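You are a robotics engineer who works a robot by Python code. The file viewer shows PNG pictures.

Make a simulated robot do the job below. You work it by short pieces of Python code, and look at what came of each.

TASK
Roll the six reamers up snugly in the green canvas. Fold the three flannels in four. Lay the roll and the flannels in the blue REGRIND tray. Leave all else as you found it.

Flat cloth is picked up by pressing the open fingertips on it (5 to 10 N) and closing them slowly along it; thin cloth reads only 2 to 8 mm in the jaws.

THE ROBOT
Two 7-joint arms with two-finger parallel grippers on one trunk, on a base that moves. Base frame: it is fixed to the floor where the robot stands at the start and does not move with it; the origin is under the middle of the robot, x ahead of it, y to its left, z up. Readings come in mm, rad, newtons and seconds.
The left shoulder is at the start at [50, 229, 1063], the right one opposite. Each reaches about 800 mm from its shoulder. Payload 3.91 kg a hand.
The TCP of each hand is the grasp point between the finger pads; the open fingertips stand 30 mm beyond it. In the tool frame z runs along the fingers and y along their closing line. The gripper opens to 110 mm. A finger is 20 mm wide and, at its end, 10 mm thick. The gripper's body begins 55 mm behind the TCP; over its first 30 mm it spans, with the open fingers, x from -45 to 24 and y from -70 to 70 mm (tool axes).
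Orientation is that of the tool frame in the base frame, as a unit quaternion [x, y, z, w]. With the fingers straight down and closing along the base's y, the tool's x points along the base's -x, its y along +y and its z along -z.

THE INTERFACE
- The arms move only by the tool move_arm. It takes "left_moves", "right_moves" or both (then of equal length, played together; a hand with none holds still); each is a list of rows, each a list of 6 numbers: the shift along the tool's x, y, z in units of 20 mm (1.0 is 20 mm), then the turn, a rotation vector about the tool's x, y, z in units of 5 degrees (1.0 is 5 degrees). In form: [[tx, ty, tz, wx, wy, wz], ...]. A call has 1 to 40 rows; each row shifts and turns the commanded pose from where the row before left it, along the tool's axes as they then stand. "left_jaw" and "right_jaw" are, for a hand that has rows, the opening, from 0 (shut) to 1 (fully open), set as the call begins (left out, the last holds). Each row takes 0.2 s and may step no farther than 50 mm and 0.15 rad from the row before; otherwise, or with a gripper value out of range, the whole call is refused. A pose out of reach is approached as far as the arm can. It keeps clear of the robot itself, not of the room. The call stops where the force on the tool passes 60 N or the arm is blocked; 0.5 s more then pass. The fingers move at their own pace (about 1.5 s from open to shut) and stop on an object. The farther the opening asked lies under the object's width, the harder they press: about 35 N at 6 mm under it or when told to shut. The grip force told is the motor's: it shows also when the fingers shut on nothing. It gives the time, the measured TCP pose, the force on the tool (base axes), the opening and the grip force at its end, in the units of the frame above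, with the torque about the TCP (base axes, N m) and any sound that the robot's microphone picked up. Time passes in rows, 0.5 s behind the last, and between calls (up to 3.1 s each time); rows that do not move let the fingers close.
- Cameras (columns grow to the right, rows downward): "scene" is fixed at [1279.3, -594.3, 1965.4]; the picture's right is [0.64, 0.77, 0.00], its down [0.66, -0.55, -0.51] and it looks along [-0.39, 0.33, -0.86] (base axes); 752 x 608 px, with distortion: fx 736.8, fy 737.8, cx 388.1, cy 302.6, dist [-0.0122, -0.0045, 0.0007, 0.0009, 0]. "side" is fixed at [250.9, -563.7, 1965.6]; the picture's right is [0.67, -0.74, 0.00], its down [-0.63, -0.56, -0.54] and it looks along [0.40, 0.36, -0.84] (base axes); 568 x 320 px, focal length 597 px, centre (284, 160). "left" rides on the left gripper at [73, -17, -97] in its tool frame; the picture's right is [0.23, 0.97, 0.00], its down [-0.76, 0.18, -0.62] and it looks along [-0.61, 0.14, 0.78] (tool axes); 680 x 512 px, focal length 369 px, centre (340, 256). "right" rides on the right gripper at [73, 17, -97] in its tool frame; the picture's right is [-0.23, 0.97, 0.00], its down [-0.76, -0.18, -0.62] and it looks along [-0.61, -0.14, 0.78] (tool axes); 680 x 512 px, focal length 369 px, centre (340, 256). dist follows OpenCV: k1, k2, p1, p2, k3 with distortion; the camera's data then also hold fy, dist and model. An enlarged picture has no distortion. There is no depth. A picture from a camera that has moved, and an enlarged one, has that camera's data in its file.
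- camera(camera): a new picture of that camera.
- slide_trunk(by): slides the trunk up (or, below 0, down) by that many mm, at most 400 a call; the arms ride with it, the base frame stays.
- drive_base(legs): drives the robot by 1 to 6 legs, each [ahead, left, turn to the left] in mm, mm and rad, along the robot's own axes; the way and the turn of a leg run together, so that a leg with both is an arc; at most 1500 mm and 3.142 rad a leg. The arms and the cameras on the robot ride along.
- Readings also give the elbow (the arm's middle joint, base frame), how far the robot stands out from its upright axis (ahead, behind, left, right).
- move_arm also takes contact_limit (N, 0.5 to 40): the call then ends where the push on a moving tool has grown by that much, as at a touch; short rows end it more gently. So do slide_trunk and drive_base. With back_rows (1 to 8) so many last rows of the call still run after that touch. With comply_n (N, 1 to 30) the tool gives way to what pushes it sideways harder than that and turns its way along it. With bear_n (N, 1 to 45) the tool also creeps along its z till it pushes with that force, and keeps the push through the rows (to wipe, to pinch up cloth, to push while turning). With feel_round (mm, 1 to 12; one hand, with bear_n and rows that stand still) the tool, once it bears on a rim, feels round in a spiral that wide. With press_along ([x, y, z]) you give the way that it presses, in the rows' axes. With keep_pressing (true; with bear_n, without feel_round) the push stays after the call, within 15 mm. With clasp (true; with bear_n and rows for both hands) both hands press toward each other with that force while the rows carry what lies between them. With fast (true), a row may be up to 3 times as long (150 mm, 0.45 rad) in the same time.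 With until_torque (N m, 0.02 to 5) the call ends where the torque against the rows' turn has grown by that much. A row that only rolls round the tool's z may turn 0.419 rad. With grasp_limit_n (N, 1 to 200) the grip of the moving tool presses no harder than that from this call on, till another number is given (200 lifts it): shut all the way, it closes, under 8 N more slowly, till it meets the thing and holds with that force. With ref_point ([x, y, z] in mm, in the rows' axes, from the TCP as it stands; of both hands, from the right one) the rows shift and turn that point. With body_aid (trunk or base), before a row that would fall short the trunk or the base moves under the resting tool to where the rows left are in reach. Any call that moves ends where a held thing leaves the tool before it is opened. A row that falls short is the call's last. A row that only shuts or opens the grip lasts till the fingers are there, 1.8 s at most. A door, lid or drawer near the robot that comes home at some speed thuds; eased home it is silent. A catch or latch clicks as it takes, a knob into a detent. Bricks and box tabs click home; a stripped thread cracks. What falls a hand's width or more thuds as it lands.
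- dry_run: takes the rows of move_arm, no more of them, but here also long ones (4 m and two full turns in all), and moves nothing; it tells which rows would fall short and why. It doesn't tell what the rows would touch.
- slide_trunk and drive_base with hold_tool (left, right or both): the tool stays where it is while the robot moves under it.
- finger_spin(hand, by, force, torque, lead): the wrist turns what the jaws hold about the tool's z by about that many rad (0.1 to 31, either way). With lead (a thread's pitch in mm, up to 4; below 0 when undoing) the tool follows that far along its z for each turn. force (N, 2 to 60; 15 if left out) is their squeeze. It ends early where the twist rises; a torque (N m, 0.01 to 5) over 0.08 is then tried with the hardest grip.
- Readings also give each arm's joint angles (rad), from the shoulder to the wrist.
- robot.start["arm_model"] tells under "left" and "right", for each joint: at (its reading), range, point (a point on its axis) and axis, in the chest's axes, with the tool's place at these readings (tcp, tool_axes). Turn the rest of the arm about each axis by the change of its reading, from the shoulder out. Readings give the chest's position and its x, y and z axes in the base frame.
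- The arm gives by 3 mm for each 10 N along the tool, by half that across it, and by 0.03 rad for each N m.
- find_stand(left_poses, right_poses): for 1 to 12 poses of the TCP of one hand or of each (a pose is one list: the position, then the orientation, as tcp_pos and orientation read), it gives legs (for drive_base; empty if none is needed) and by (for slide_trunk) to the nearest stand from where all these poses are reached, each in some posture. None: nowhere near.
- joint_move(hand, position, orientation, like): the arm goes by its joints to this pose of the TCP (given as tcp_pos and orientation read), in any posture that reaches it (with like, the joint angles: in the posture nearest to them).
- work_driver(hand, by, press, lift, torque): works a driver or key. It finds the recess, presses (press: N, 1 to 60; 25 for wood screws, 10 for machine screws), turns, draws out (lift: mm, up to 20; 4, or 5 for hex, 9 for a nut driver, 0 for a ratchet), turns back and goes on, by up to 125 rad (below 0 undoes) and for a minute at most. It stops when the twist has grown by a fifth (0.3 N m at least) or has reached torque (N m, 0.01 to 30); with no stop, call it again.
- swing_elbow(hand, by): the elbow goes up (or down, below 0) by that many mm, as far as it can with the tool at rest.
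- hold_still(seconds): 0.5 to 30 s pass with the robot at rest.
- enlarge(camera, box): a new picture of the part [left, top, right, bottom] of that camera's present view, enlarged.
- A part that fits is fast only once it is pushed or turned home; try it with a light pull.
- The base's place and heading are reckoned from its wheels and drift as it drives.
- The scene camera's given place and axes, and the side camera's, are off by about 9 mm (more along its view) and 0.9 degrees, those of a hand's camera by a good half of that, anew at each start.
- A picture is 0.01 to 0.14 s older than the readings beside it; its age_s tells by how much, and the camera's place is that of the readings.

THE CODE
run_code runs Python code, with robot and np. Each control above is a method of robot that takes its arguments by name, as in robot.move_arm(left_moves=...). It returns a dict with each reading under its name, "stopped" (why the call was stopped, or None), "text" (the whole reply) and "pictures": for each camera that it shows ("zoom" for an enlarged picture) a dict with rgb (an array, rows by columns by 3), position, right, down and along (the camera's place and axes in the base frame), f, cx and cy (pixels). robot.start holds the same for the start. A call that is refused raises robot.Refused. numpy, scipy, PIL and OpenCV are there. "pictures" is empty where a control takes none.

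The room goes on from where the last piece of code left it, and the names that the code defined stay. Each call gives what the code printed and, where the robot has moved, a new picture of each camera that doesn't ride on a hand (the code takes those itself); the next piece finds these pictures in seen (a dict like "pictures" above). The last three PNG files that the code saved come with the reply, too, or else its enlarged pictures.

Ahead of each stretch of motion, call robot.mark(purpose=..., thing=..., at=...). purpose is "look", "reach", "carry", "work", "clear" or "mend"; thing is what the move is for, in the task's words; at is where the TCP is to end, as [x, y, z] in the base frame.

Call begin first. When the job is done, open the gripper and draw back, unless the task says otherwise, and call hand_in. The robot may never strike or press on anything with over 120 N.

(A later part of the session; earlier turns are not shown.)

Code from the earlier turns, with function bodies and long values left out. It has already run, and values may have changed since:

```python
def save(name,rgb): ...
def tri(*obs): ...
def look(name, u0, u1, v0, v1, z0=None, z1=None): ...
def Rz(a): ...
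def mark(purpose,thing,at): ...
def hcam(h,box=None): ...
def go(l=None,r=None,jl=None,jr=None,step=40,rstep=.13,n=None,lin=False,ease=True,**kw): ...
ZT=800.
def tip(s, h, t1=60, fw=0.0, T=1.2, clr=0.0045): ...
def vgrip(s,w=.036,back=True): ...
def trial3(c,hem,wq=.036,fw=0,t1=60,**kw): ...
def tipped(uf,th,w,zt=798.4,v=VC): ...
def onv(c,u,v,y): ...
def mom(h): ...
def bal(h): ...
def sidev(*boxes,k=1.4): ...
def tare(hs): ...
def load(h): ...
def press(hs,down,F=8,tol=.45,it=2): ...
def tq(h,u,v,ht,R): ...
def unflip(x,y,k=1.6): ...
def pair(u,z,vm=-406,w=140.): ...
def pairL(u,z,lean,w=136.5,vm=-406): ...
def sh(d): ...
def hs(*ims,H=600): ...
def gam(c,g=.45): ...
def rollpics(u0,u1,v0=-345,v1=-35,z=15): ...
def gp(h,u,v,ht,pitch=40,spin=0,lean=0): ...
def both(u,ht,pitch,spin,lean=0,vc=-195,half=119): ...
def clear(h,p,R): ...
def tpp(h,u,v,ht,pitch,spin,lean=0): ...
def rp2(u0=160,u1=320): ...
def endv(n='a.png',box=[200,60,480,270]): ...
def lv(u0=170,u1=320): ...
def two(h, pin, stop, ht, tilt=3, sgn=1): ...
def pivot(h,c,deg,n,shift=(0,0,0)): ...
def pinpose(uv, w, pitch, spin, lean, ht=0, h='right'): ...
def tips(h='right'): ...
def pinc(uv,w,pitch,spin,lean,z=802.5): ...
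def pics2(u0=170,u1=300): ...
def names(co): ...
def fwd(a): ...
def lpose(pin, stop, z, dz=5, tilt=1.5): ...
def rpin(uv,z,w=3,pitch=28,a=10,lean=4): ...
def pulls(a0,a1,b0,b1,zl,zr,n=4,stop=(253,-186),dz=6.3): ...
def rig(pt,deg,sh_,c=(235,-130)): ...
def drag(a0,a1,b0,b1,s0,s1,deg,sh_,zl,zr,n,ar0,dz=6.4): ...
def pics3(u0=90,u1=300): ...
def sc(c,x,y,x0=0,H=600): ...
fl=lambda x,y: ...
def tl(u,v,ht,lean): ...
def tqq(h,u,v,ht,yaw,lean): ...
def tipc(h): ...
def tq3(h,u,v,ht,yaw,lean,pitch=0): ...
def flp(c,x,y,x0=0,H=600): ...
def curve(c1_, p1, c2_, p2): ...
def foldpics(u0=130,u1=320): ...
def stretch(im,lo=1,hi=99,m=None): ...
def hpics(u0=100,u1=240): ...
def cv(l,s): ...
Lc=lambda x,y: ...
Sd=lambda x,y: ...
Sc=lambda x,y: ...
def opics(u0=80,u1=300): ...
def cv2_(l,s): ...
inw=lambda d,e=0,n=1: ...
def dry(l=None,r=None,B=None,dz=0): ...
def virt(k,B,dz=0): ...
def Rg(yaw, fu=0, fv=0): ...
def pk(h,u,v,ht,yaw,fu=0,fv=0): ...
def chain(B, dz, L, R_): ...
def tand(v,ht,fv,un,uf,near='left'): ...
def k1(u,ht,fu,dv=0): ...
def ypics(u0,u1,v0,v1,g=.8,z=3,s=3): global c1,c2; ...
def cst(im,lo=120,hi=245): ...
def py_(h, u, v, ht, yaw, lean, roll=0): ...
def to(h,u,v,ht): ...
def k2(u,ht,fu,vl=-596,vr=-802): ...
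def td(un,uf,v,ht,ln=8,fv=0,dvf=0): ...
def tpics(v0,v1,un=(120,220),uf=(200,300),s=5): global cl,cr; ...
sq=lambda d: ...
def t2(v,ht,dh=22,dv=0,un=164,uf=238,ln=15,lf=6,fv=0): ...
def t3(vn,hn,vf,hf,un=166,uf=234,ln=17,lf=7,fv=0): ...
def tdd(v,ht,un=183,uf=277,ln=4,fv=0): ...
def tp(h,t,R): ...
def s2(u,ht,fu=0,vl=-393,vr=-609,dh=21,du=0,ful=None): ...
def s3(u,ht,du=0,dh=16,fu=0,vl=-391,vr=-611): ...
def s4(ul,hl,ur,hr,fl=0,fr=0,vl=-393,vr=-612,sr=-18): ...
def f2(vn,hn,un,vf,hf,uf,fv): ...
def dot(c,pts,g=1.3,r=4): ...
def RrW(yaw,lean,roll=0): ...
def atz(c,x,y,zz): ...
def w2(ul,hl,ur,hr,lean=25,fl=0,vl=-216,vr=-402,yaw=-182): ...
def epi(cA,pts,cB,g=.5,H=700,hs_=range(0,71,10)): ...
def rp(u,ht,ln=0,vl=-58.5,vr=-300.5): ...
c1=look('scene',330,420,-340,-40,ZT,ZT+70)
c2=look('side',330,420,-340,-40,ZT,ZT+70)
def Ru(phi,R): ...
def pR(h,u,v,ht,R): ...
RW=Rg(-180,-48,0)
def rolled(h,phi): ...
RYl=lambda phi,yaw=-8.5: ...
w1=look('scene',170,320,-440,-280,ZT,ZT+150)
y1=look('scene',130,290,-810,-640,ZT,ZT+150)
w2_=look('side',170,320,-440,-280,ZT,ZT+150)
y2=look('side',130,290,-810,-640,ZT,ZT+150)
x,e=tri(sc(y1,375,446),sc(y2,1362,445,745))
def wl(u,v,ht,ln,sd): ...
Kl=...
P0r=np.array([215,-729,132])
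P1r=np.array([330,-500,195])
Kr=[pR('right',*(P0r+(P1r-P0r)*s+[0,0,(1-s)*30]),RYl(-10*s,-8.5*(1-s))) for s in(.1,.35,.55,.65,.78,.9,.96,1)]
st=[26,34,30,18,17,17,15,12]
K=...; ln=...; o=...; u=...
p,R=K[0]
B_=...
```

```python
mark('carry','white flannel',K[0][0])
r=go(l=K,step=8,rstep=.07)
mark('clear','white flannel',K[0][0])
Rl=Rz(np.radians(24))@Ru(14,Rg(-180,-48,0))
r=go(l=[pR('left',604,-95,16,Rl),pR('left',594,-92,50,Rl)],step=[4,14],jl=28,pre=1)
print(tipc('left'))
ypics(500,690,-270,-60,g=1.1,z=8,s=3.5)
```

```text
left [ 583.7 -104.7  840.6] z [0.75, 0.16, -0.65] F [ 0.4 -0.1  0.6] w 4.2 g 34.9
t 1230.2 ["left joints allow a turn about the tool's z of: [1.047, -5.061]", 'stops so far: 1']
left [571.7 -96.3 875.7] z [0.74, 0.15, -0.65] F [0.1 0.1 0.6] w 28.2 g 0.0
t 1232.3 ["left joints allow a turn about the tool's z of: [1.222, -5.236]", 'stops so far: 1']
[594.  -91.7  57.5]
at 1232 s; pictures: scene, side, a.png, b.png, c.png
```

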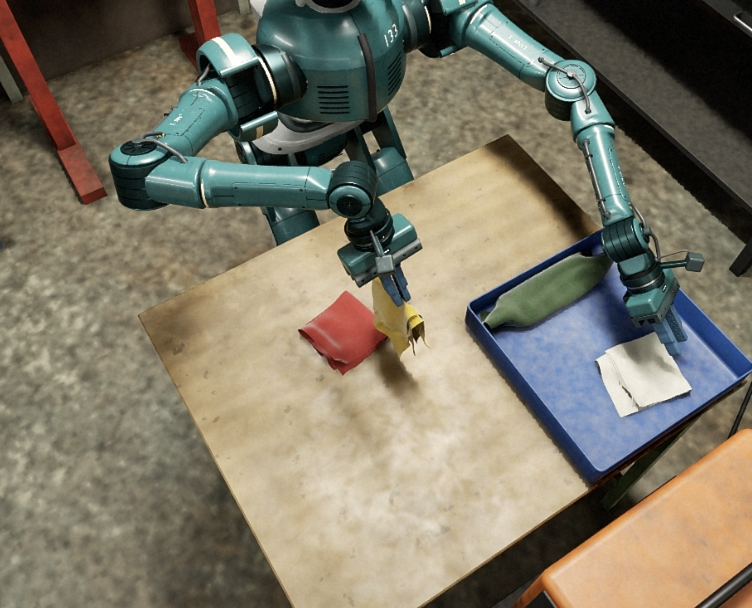

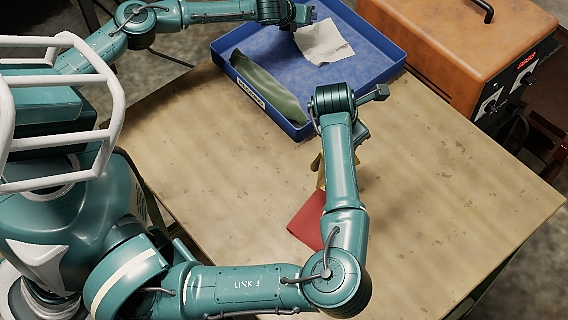

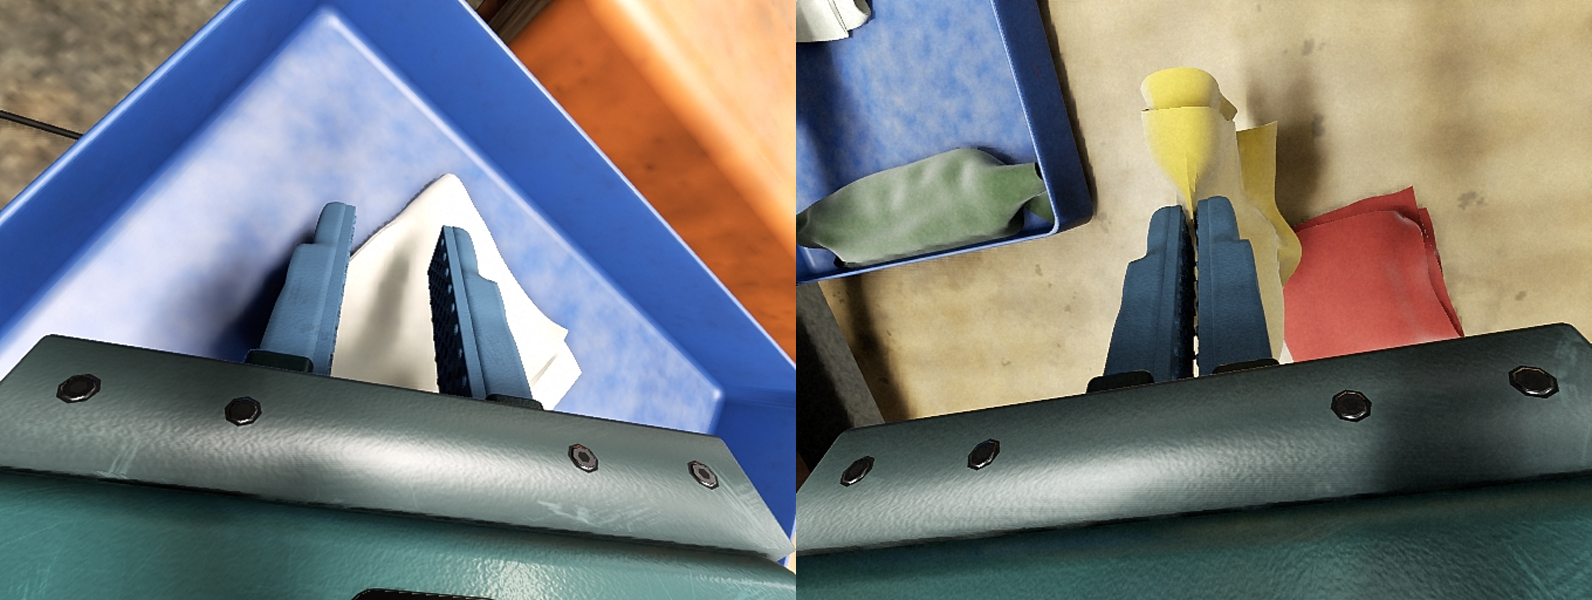

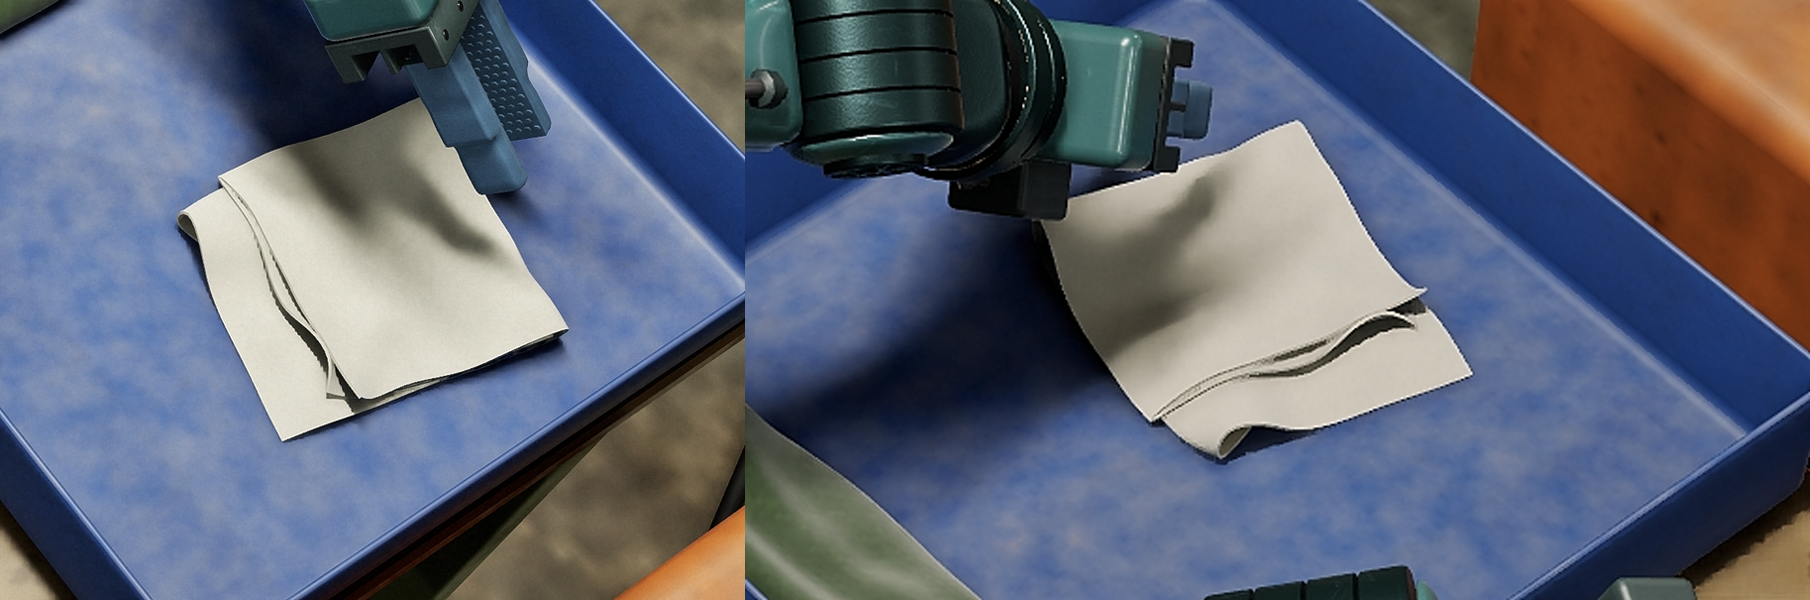

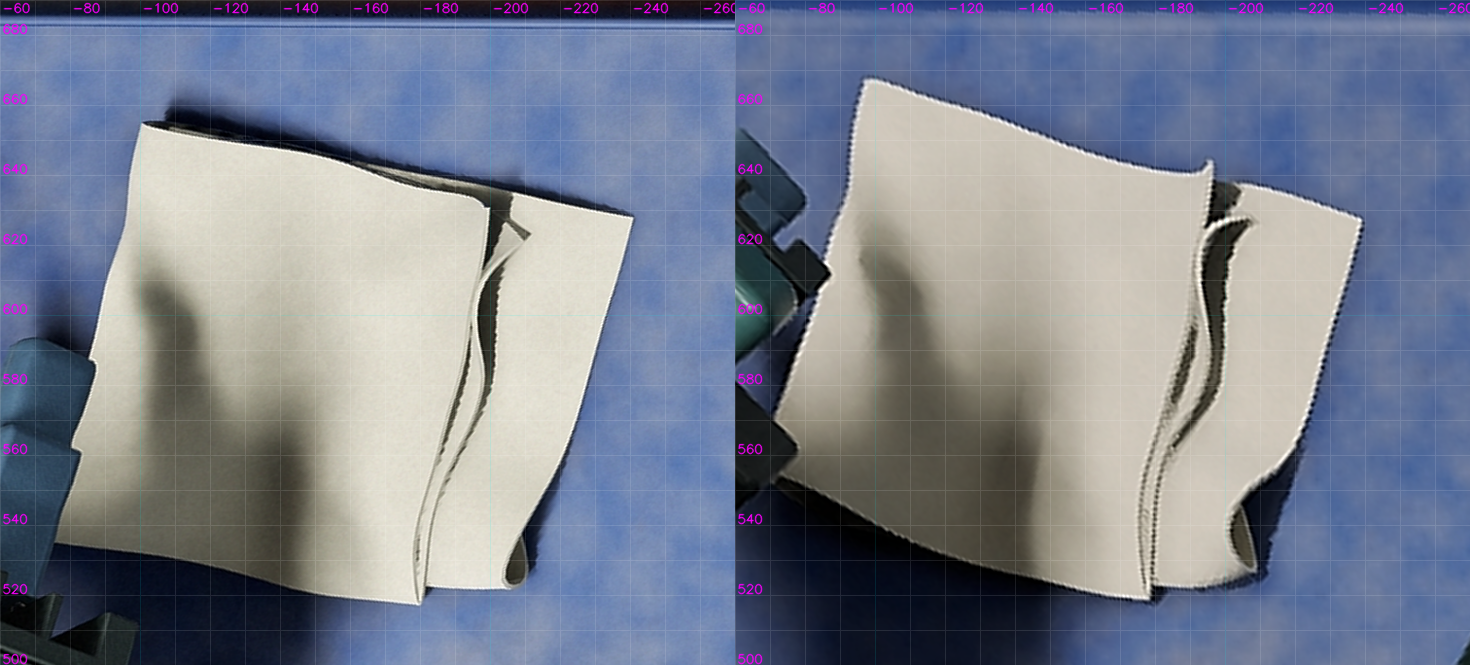

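```python
for n,p,q in(('L3 crest',(328,357),(1383,313)),('L4 corner',(358,399),(1425,289)),('L3 corner',(327,398),(1416,328)),('L3 mid',(275,295),(1285,374)),('near top',(219,177),(1155,421)),('low far',(282,440),(1472,374)),('low near',(180,214),(1222,447)),('fold far',(568,329),(1298,121))):
    x,e=tri(sc(c1,*p),sc(c2,*q,745));print(n,(x-[0,0,ZT]).round(1),e)
e1=look('scene',570,640,-230,-170,ZT,ZT+25);e2=look('side',560,640,-230,-170,ZT,ZT+25)
save('a.png',hs(gam(e1,1.1),gam(e2,1.1),H=600))
RM=Rz(np.radians(-10))@Ru(0,Rg(-180,-48,0))
dry(l=[pR('left',603,-198,40,RM),pR('left',603,-198,6,RM),pR('left',597,-222,12,RM)])
```

```text
L3 crest [ 611.5 -205.4   23.3] [1.0, 1.0]
L4 corner [ 632.5 -206.7   22.4] [1.5, 1.5]
L3 corner [ 623.5 -212.3   12.3] [1.3, 1.3]
L3 mid [ 573.8 -194.4    6.1] [2.0, 2.0]
near top [ 518.2 -181.2   10.8] [0.2, 0.2]
low far [ 627.  -239.6    7.6] [0.8, 0.8]
low near [ 524.6 -211.4   17.4] [0.4, 0.4]
fold far [ 656.3 -108.8   21.9] [0.9, 0.9]
3 rows: every row is in reach
at 1232 s; pictures: scene, side, a.png
```

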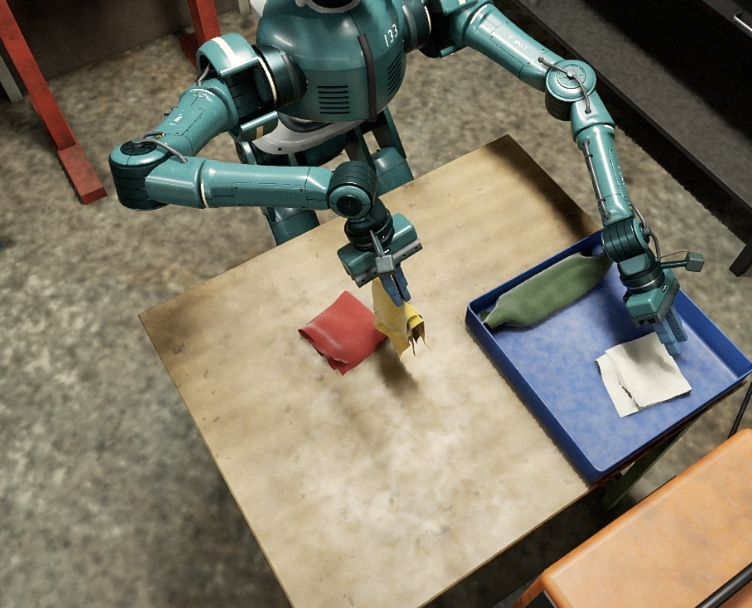

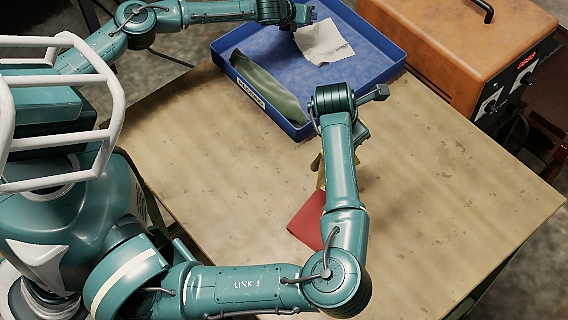

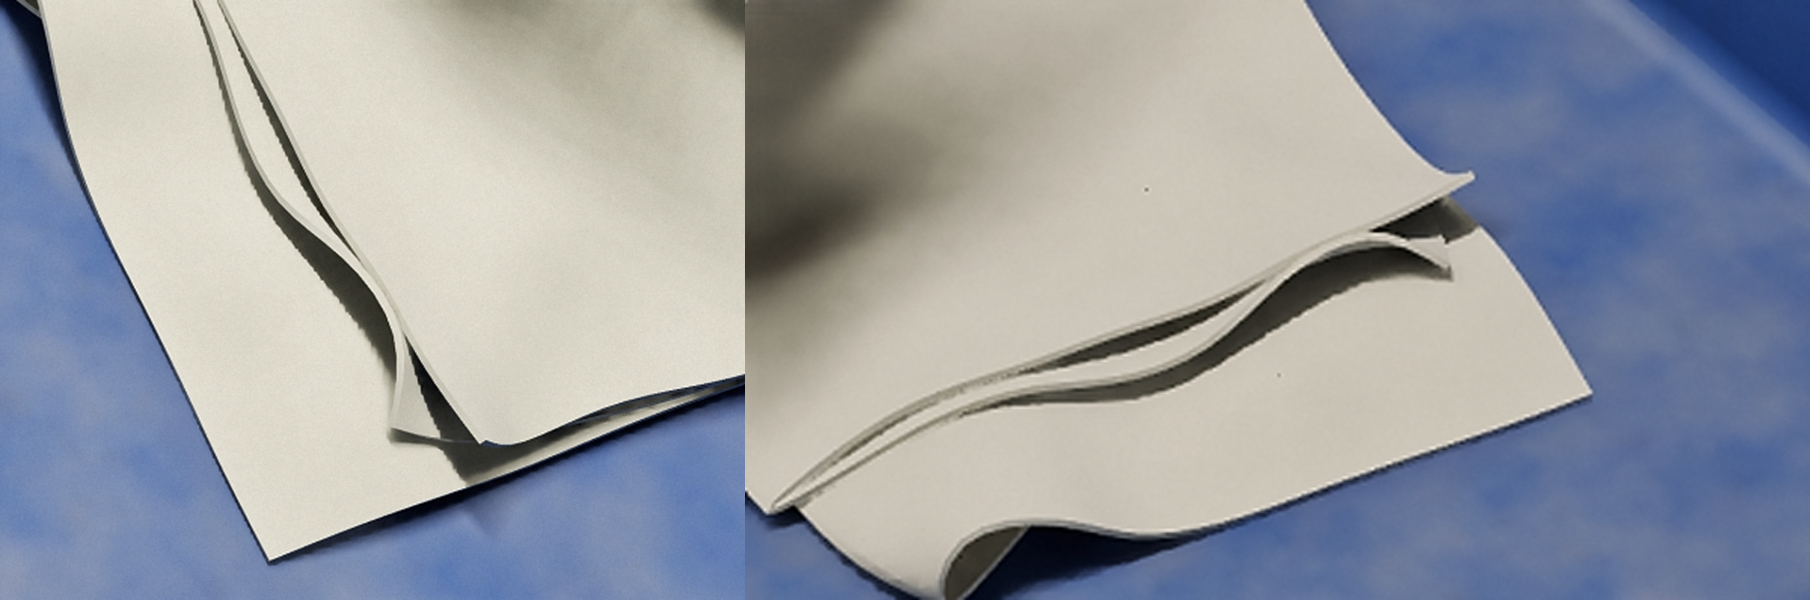

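```python
RM=Rz(np.radians(-10))@Ru(2,Rg(-180,-51,0))
K=[pR('left',600,-160,56,Rz(np.radians(0))@Ru(6,Rg(-180,-50,0))),pR('left',611,-199,40,RM),pR('left',612,-200,11,RM)]
o=go(l=K,step=[26,22,10],dry=True)
if 'every row' in o['text']:
    mark('mend','white flannel',K[-1][0])
    r=go(l=K,step=[26,22,10],jl=30)
    print(tipc('left'))
    e1=look('scene',570,640,-230,-170,ZT,ZT+25);e2=look('side',560,640,-230,-170,ZT,ZT+25)
    save('a.png',hs(gam(e1,1.1),gam(e2,1.1),H=600))
    zl=hcam('left',[230,100,470,300]);save('b.png',hs(gam(zl,1.5),H=700))
```

```text
10 rows: every row is in reach
left [ 589.7 -195.4  836. ] z [0.77, -0.15, -0.62] F [0.4 0.2 1. ] w 31.2 g 0.1
t 1234.8 ["left joints allow a turn about the tool's z of: [0.0, -6.109]", 'stops so far: 1']
[ 612.6 -200.1   18.7]
at 1235 s; pictures: scene, side, a.png, b.png
```

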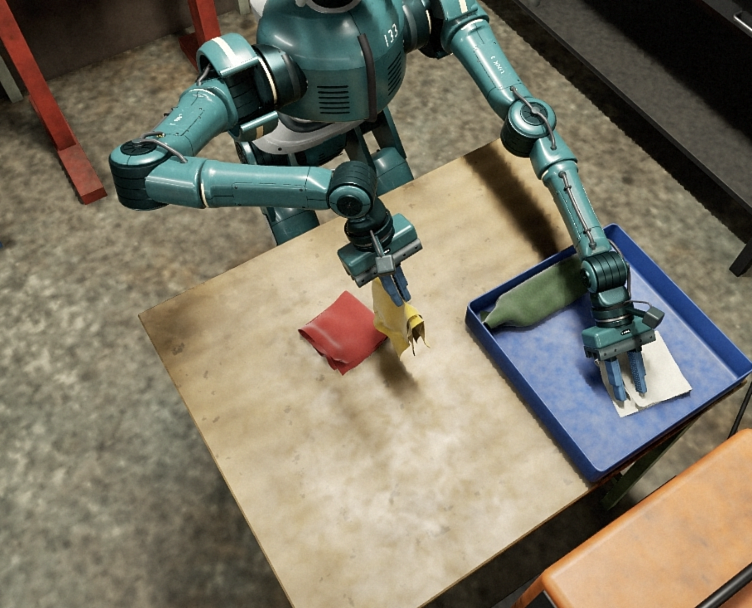

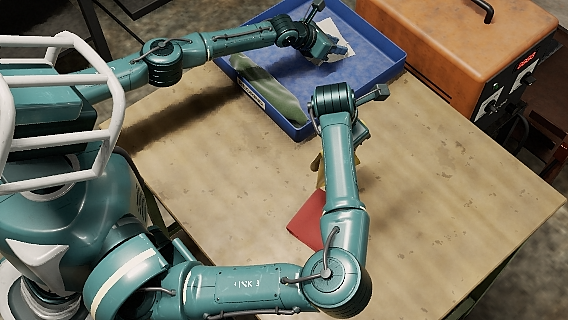

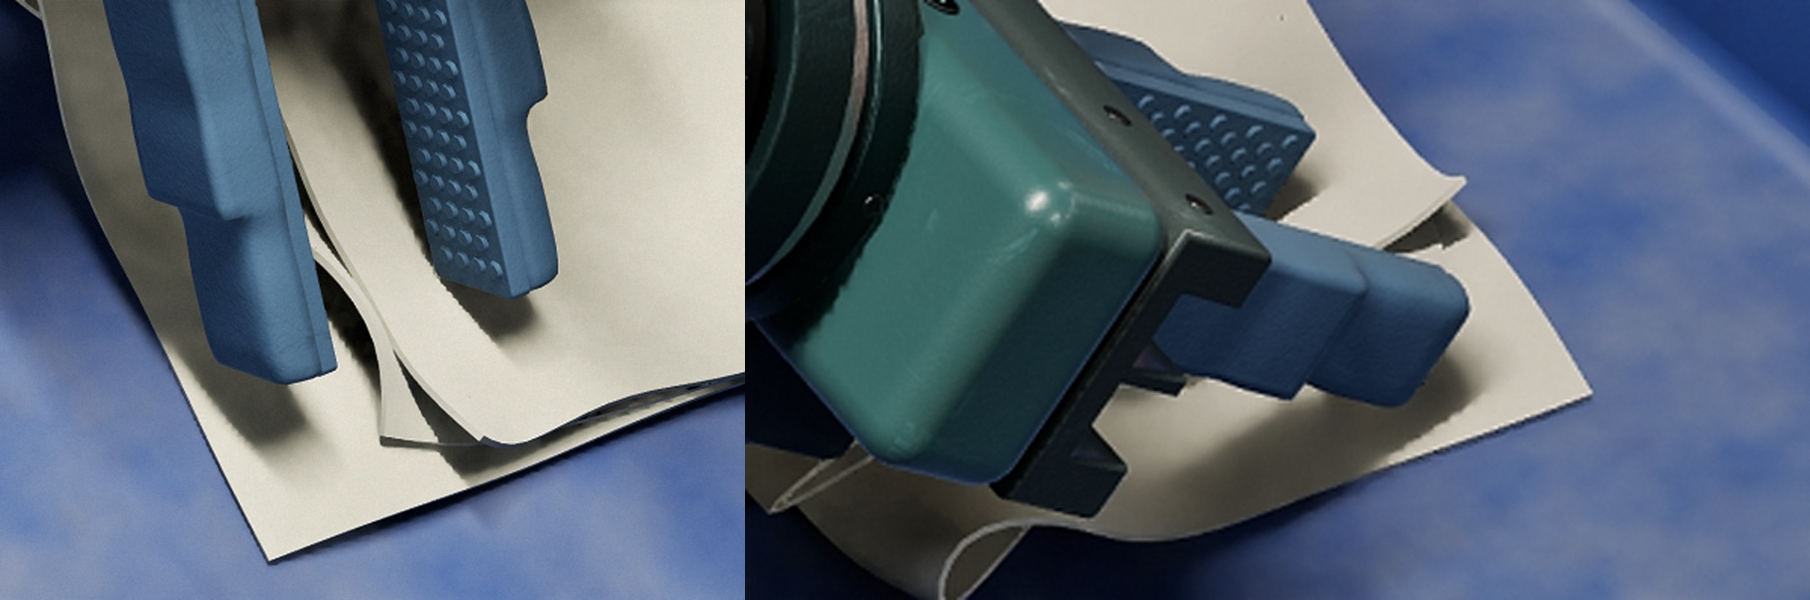

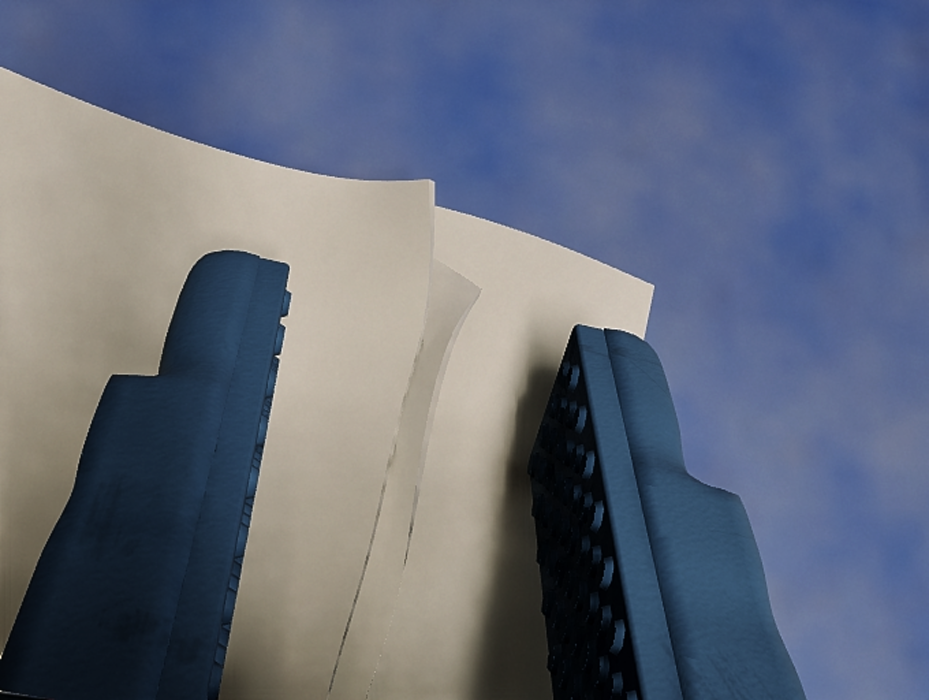

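```python
r=go(l=[pR('left',612.5,-194.5,9.5,RM)],n=1)
r=go(l=[pR('left',614,-182,10,RM)],n=2,jl=0,post=2)
print(tipc('left'))
e1=look('scene',570,640,-230,-170,ZT,ZT+25);e2=look('side',560,640,-230,-170,ZT,ZT+25)
save('a.png',hs(gam(e1,1.1),gam(e2,1.1),H=600))
zl=hcam('left',[230,100,470,300]);save('b.png',hs(gam(zl,1.5),H=700))
```

```text
left [ 589.4 -189.6  835.4] z [0.76, -0.16, -0.63] F [ 0.1 -0.4  1.4] w 31.2 g 0.2
t 1235.5 ["left joints allow a turn about the tool's z of: [0.0, -6.109]", 'stops so far: 1']
left [ 589.1 -178.4  834.8] z [0.76, -0.16, -0.63] F [ 0.2 -0.3  1.4] w 2.4 g 34.7
t 1236.6 ["left joints allow a turn about the tool's z of: [0.0, -6.283]", 'stops so far: 1']
[ 612.  -183.1   17.3]
at 1237 s; pictures: scene, side, a.png, b.png
```

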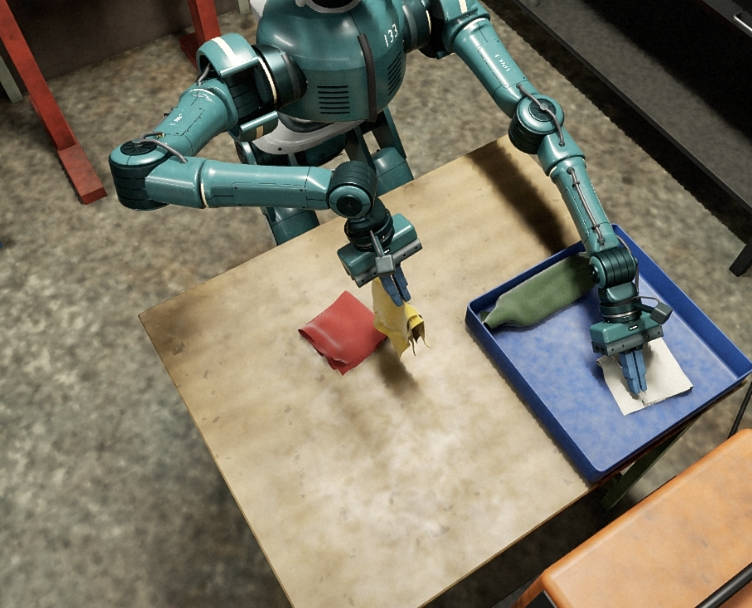

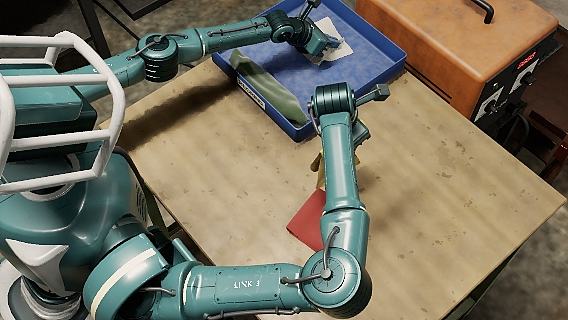

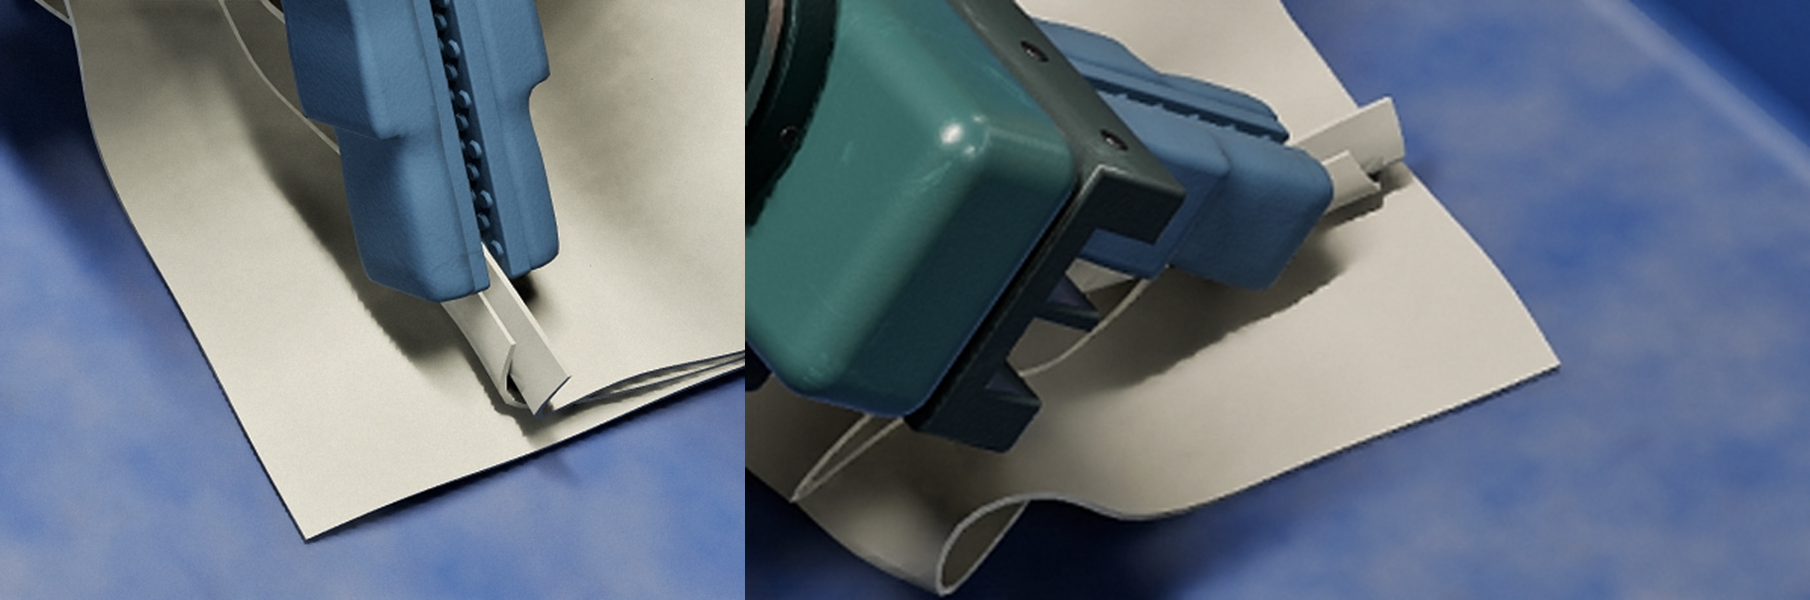

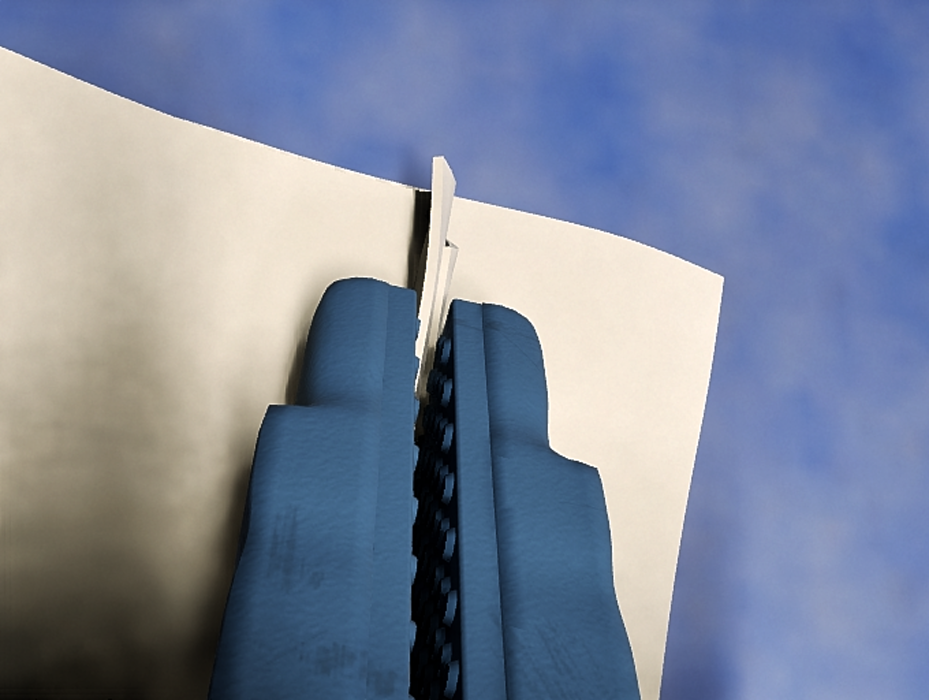

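```python
K=[pR('left',610,-194,22,RM),pR('left',605.5,-214,15,RM)]
o=go(l=K,step=7,dry=True)
if 'every row' in o['text']:
    mark('mend','white flannel',K[-1][0])
    r=go(l=K,step=7)
    print(tipc('left'))
    ypics(500,690,-270,-60,g=1.1,z=8,s=3.5)
```

```text
7 rows: every row is in reach
left [ 584.9 -208.6  839. ] z [0.76, -0.16, -0.63] F [0.1 0.1 0.7] w 2.4 g 35.0
t 1238.4 ["left joints allow a turn about the tool's z of: [0.175, -5.76]", 'stops so far: 1']
[ 607.7 -213.4   21.5]
at 1238 s; pictures: scene, side, a.png, b.png, c.png
```

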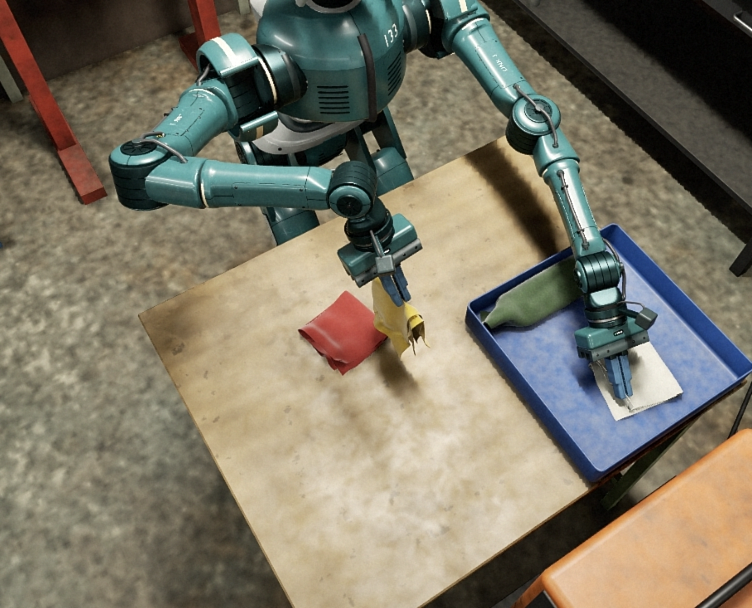

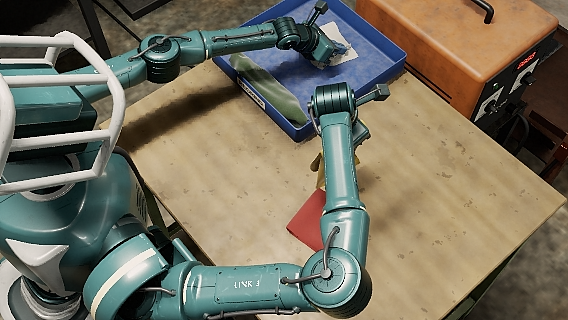

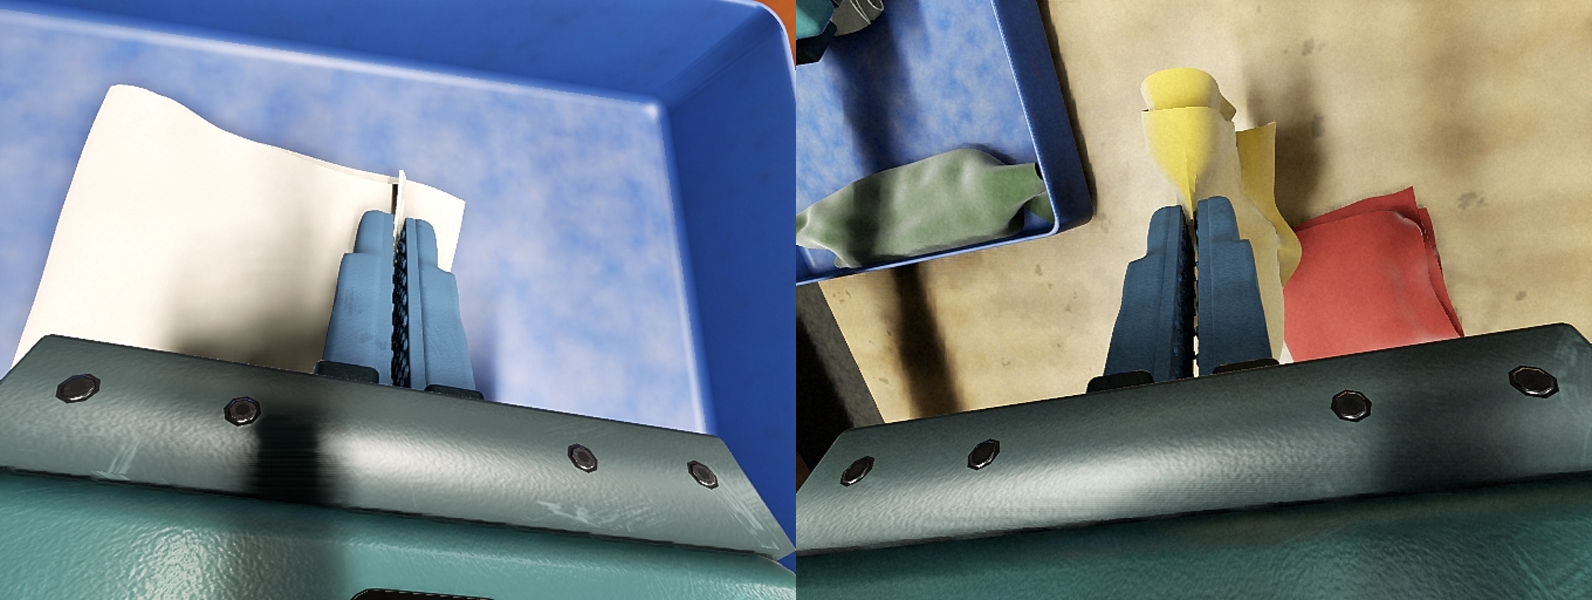

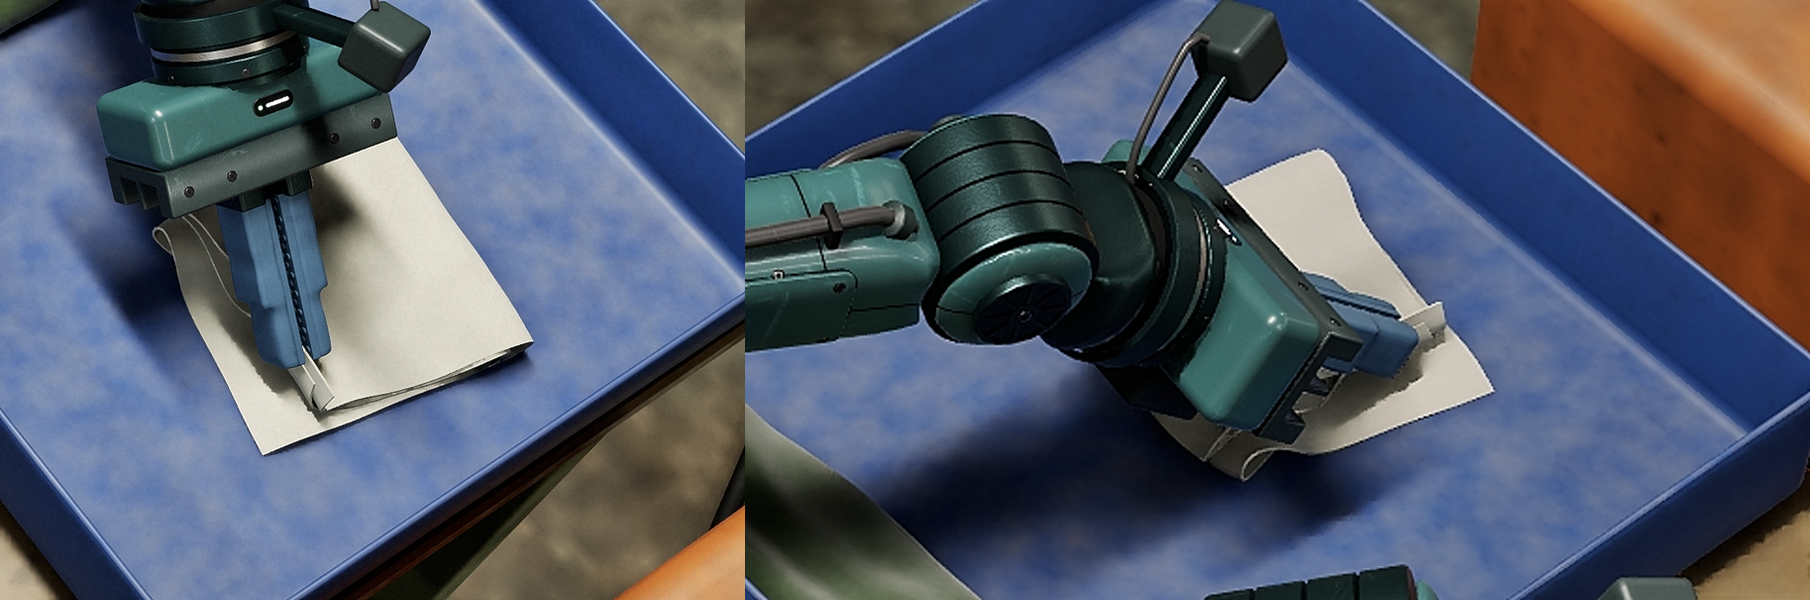

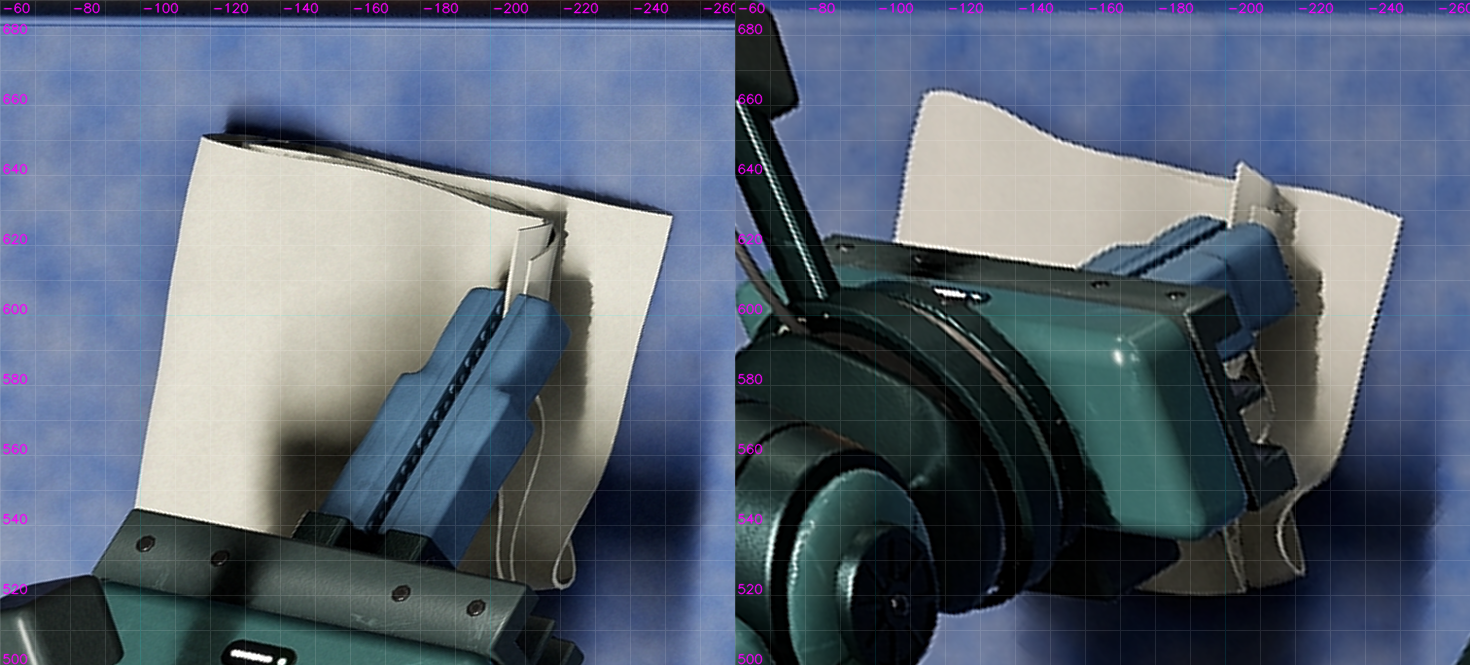

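```python
RM2=Rz(np.radians(-12))@Ru(5,Rg(-180,-51,0))
K=[pR('left',606,-215,13,RM),pR('left',603,-232,11,RM2),pR('left',599,-250,11.5,RM2),pR('left',590,-250,45,RM2),pR('left',540,-190,120,Rz(np.radians(0))@Ru(4,Rg(-175,-38,0))),pR('left',400,-100,150,Rg(-170,-15,0)),tp('left',(280,-80,140),Rg(-166,0,0))]
st=[4,10,10,18,36,44,40]
o=go(l=K,step=st,dry=True)
if 'every row' in o['text']:
    mark('clear','white flannel',K[-1][0])
    r=go(l=K,step=st,jl=30)
    print(tipc('left'))
    ypics(500,690,-280,-70,g=1.1,z=8,s=3.5)
    y1=look('scene',260,400,-560,-440,ZT+50,ZT+210);y2=look('side',260,400,-560,-440,ZT+50,ZT+210)
    save('a.png',hs(gam(y1,1.0),gam(y2,.9),H=600))
```

```text
18 rows: every row is in reach
left [280.1 -80.4 968.8] z [-0.0, 0.0, -1.0] F [0.5 0.3 0.8] w 30.6 g 0.0
t 1242.7 ["left joints allow a turn about the tool's z of: [0.873, -5.236]", 'stops so far: 1']
[280.  -80.3 140.2]
at 1243 s; pictures: scene, side, b.png, c.png, a.png
```

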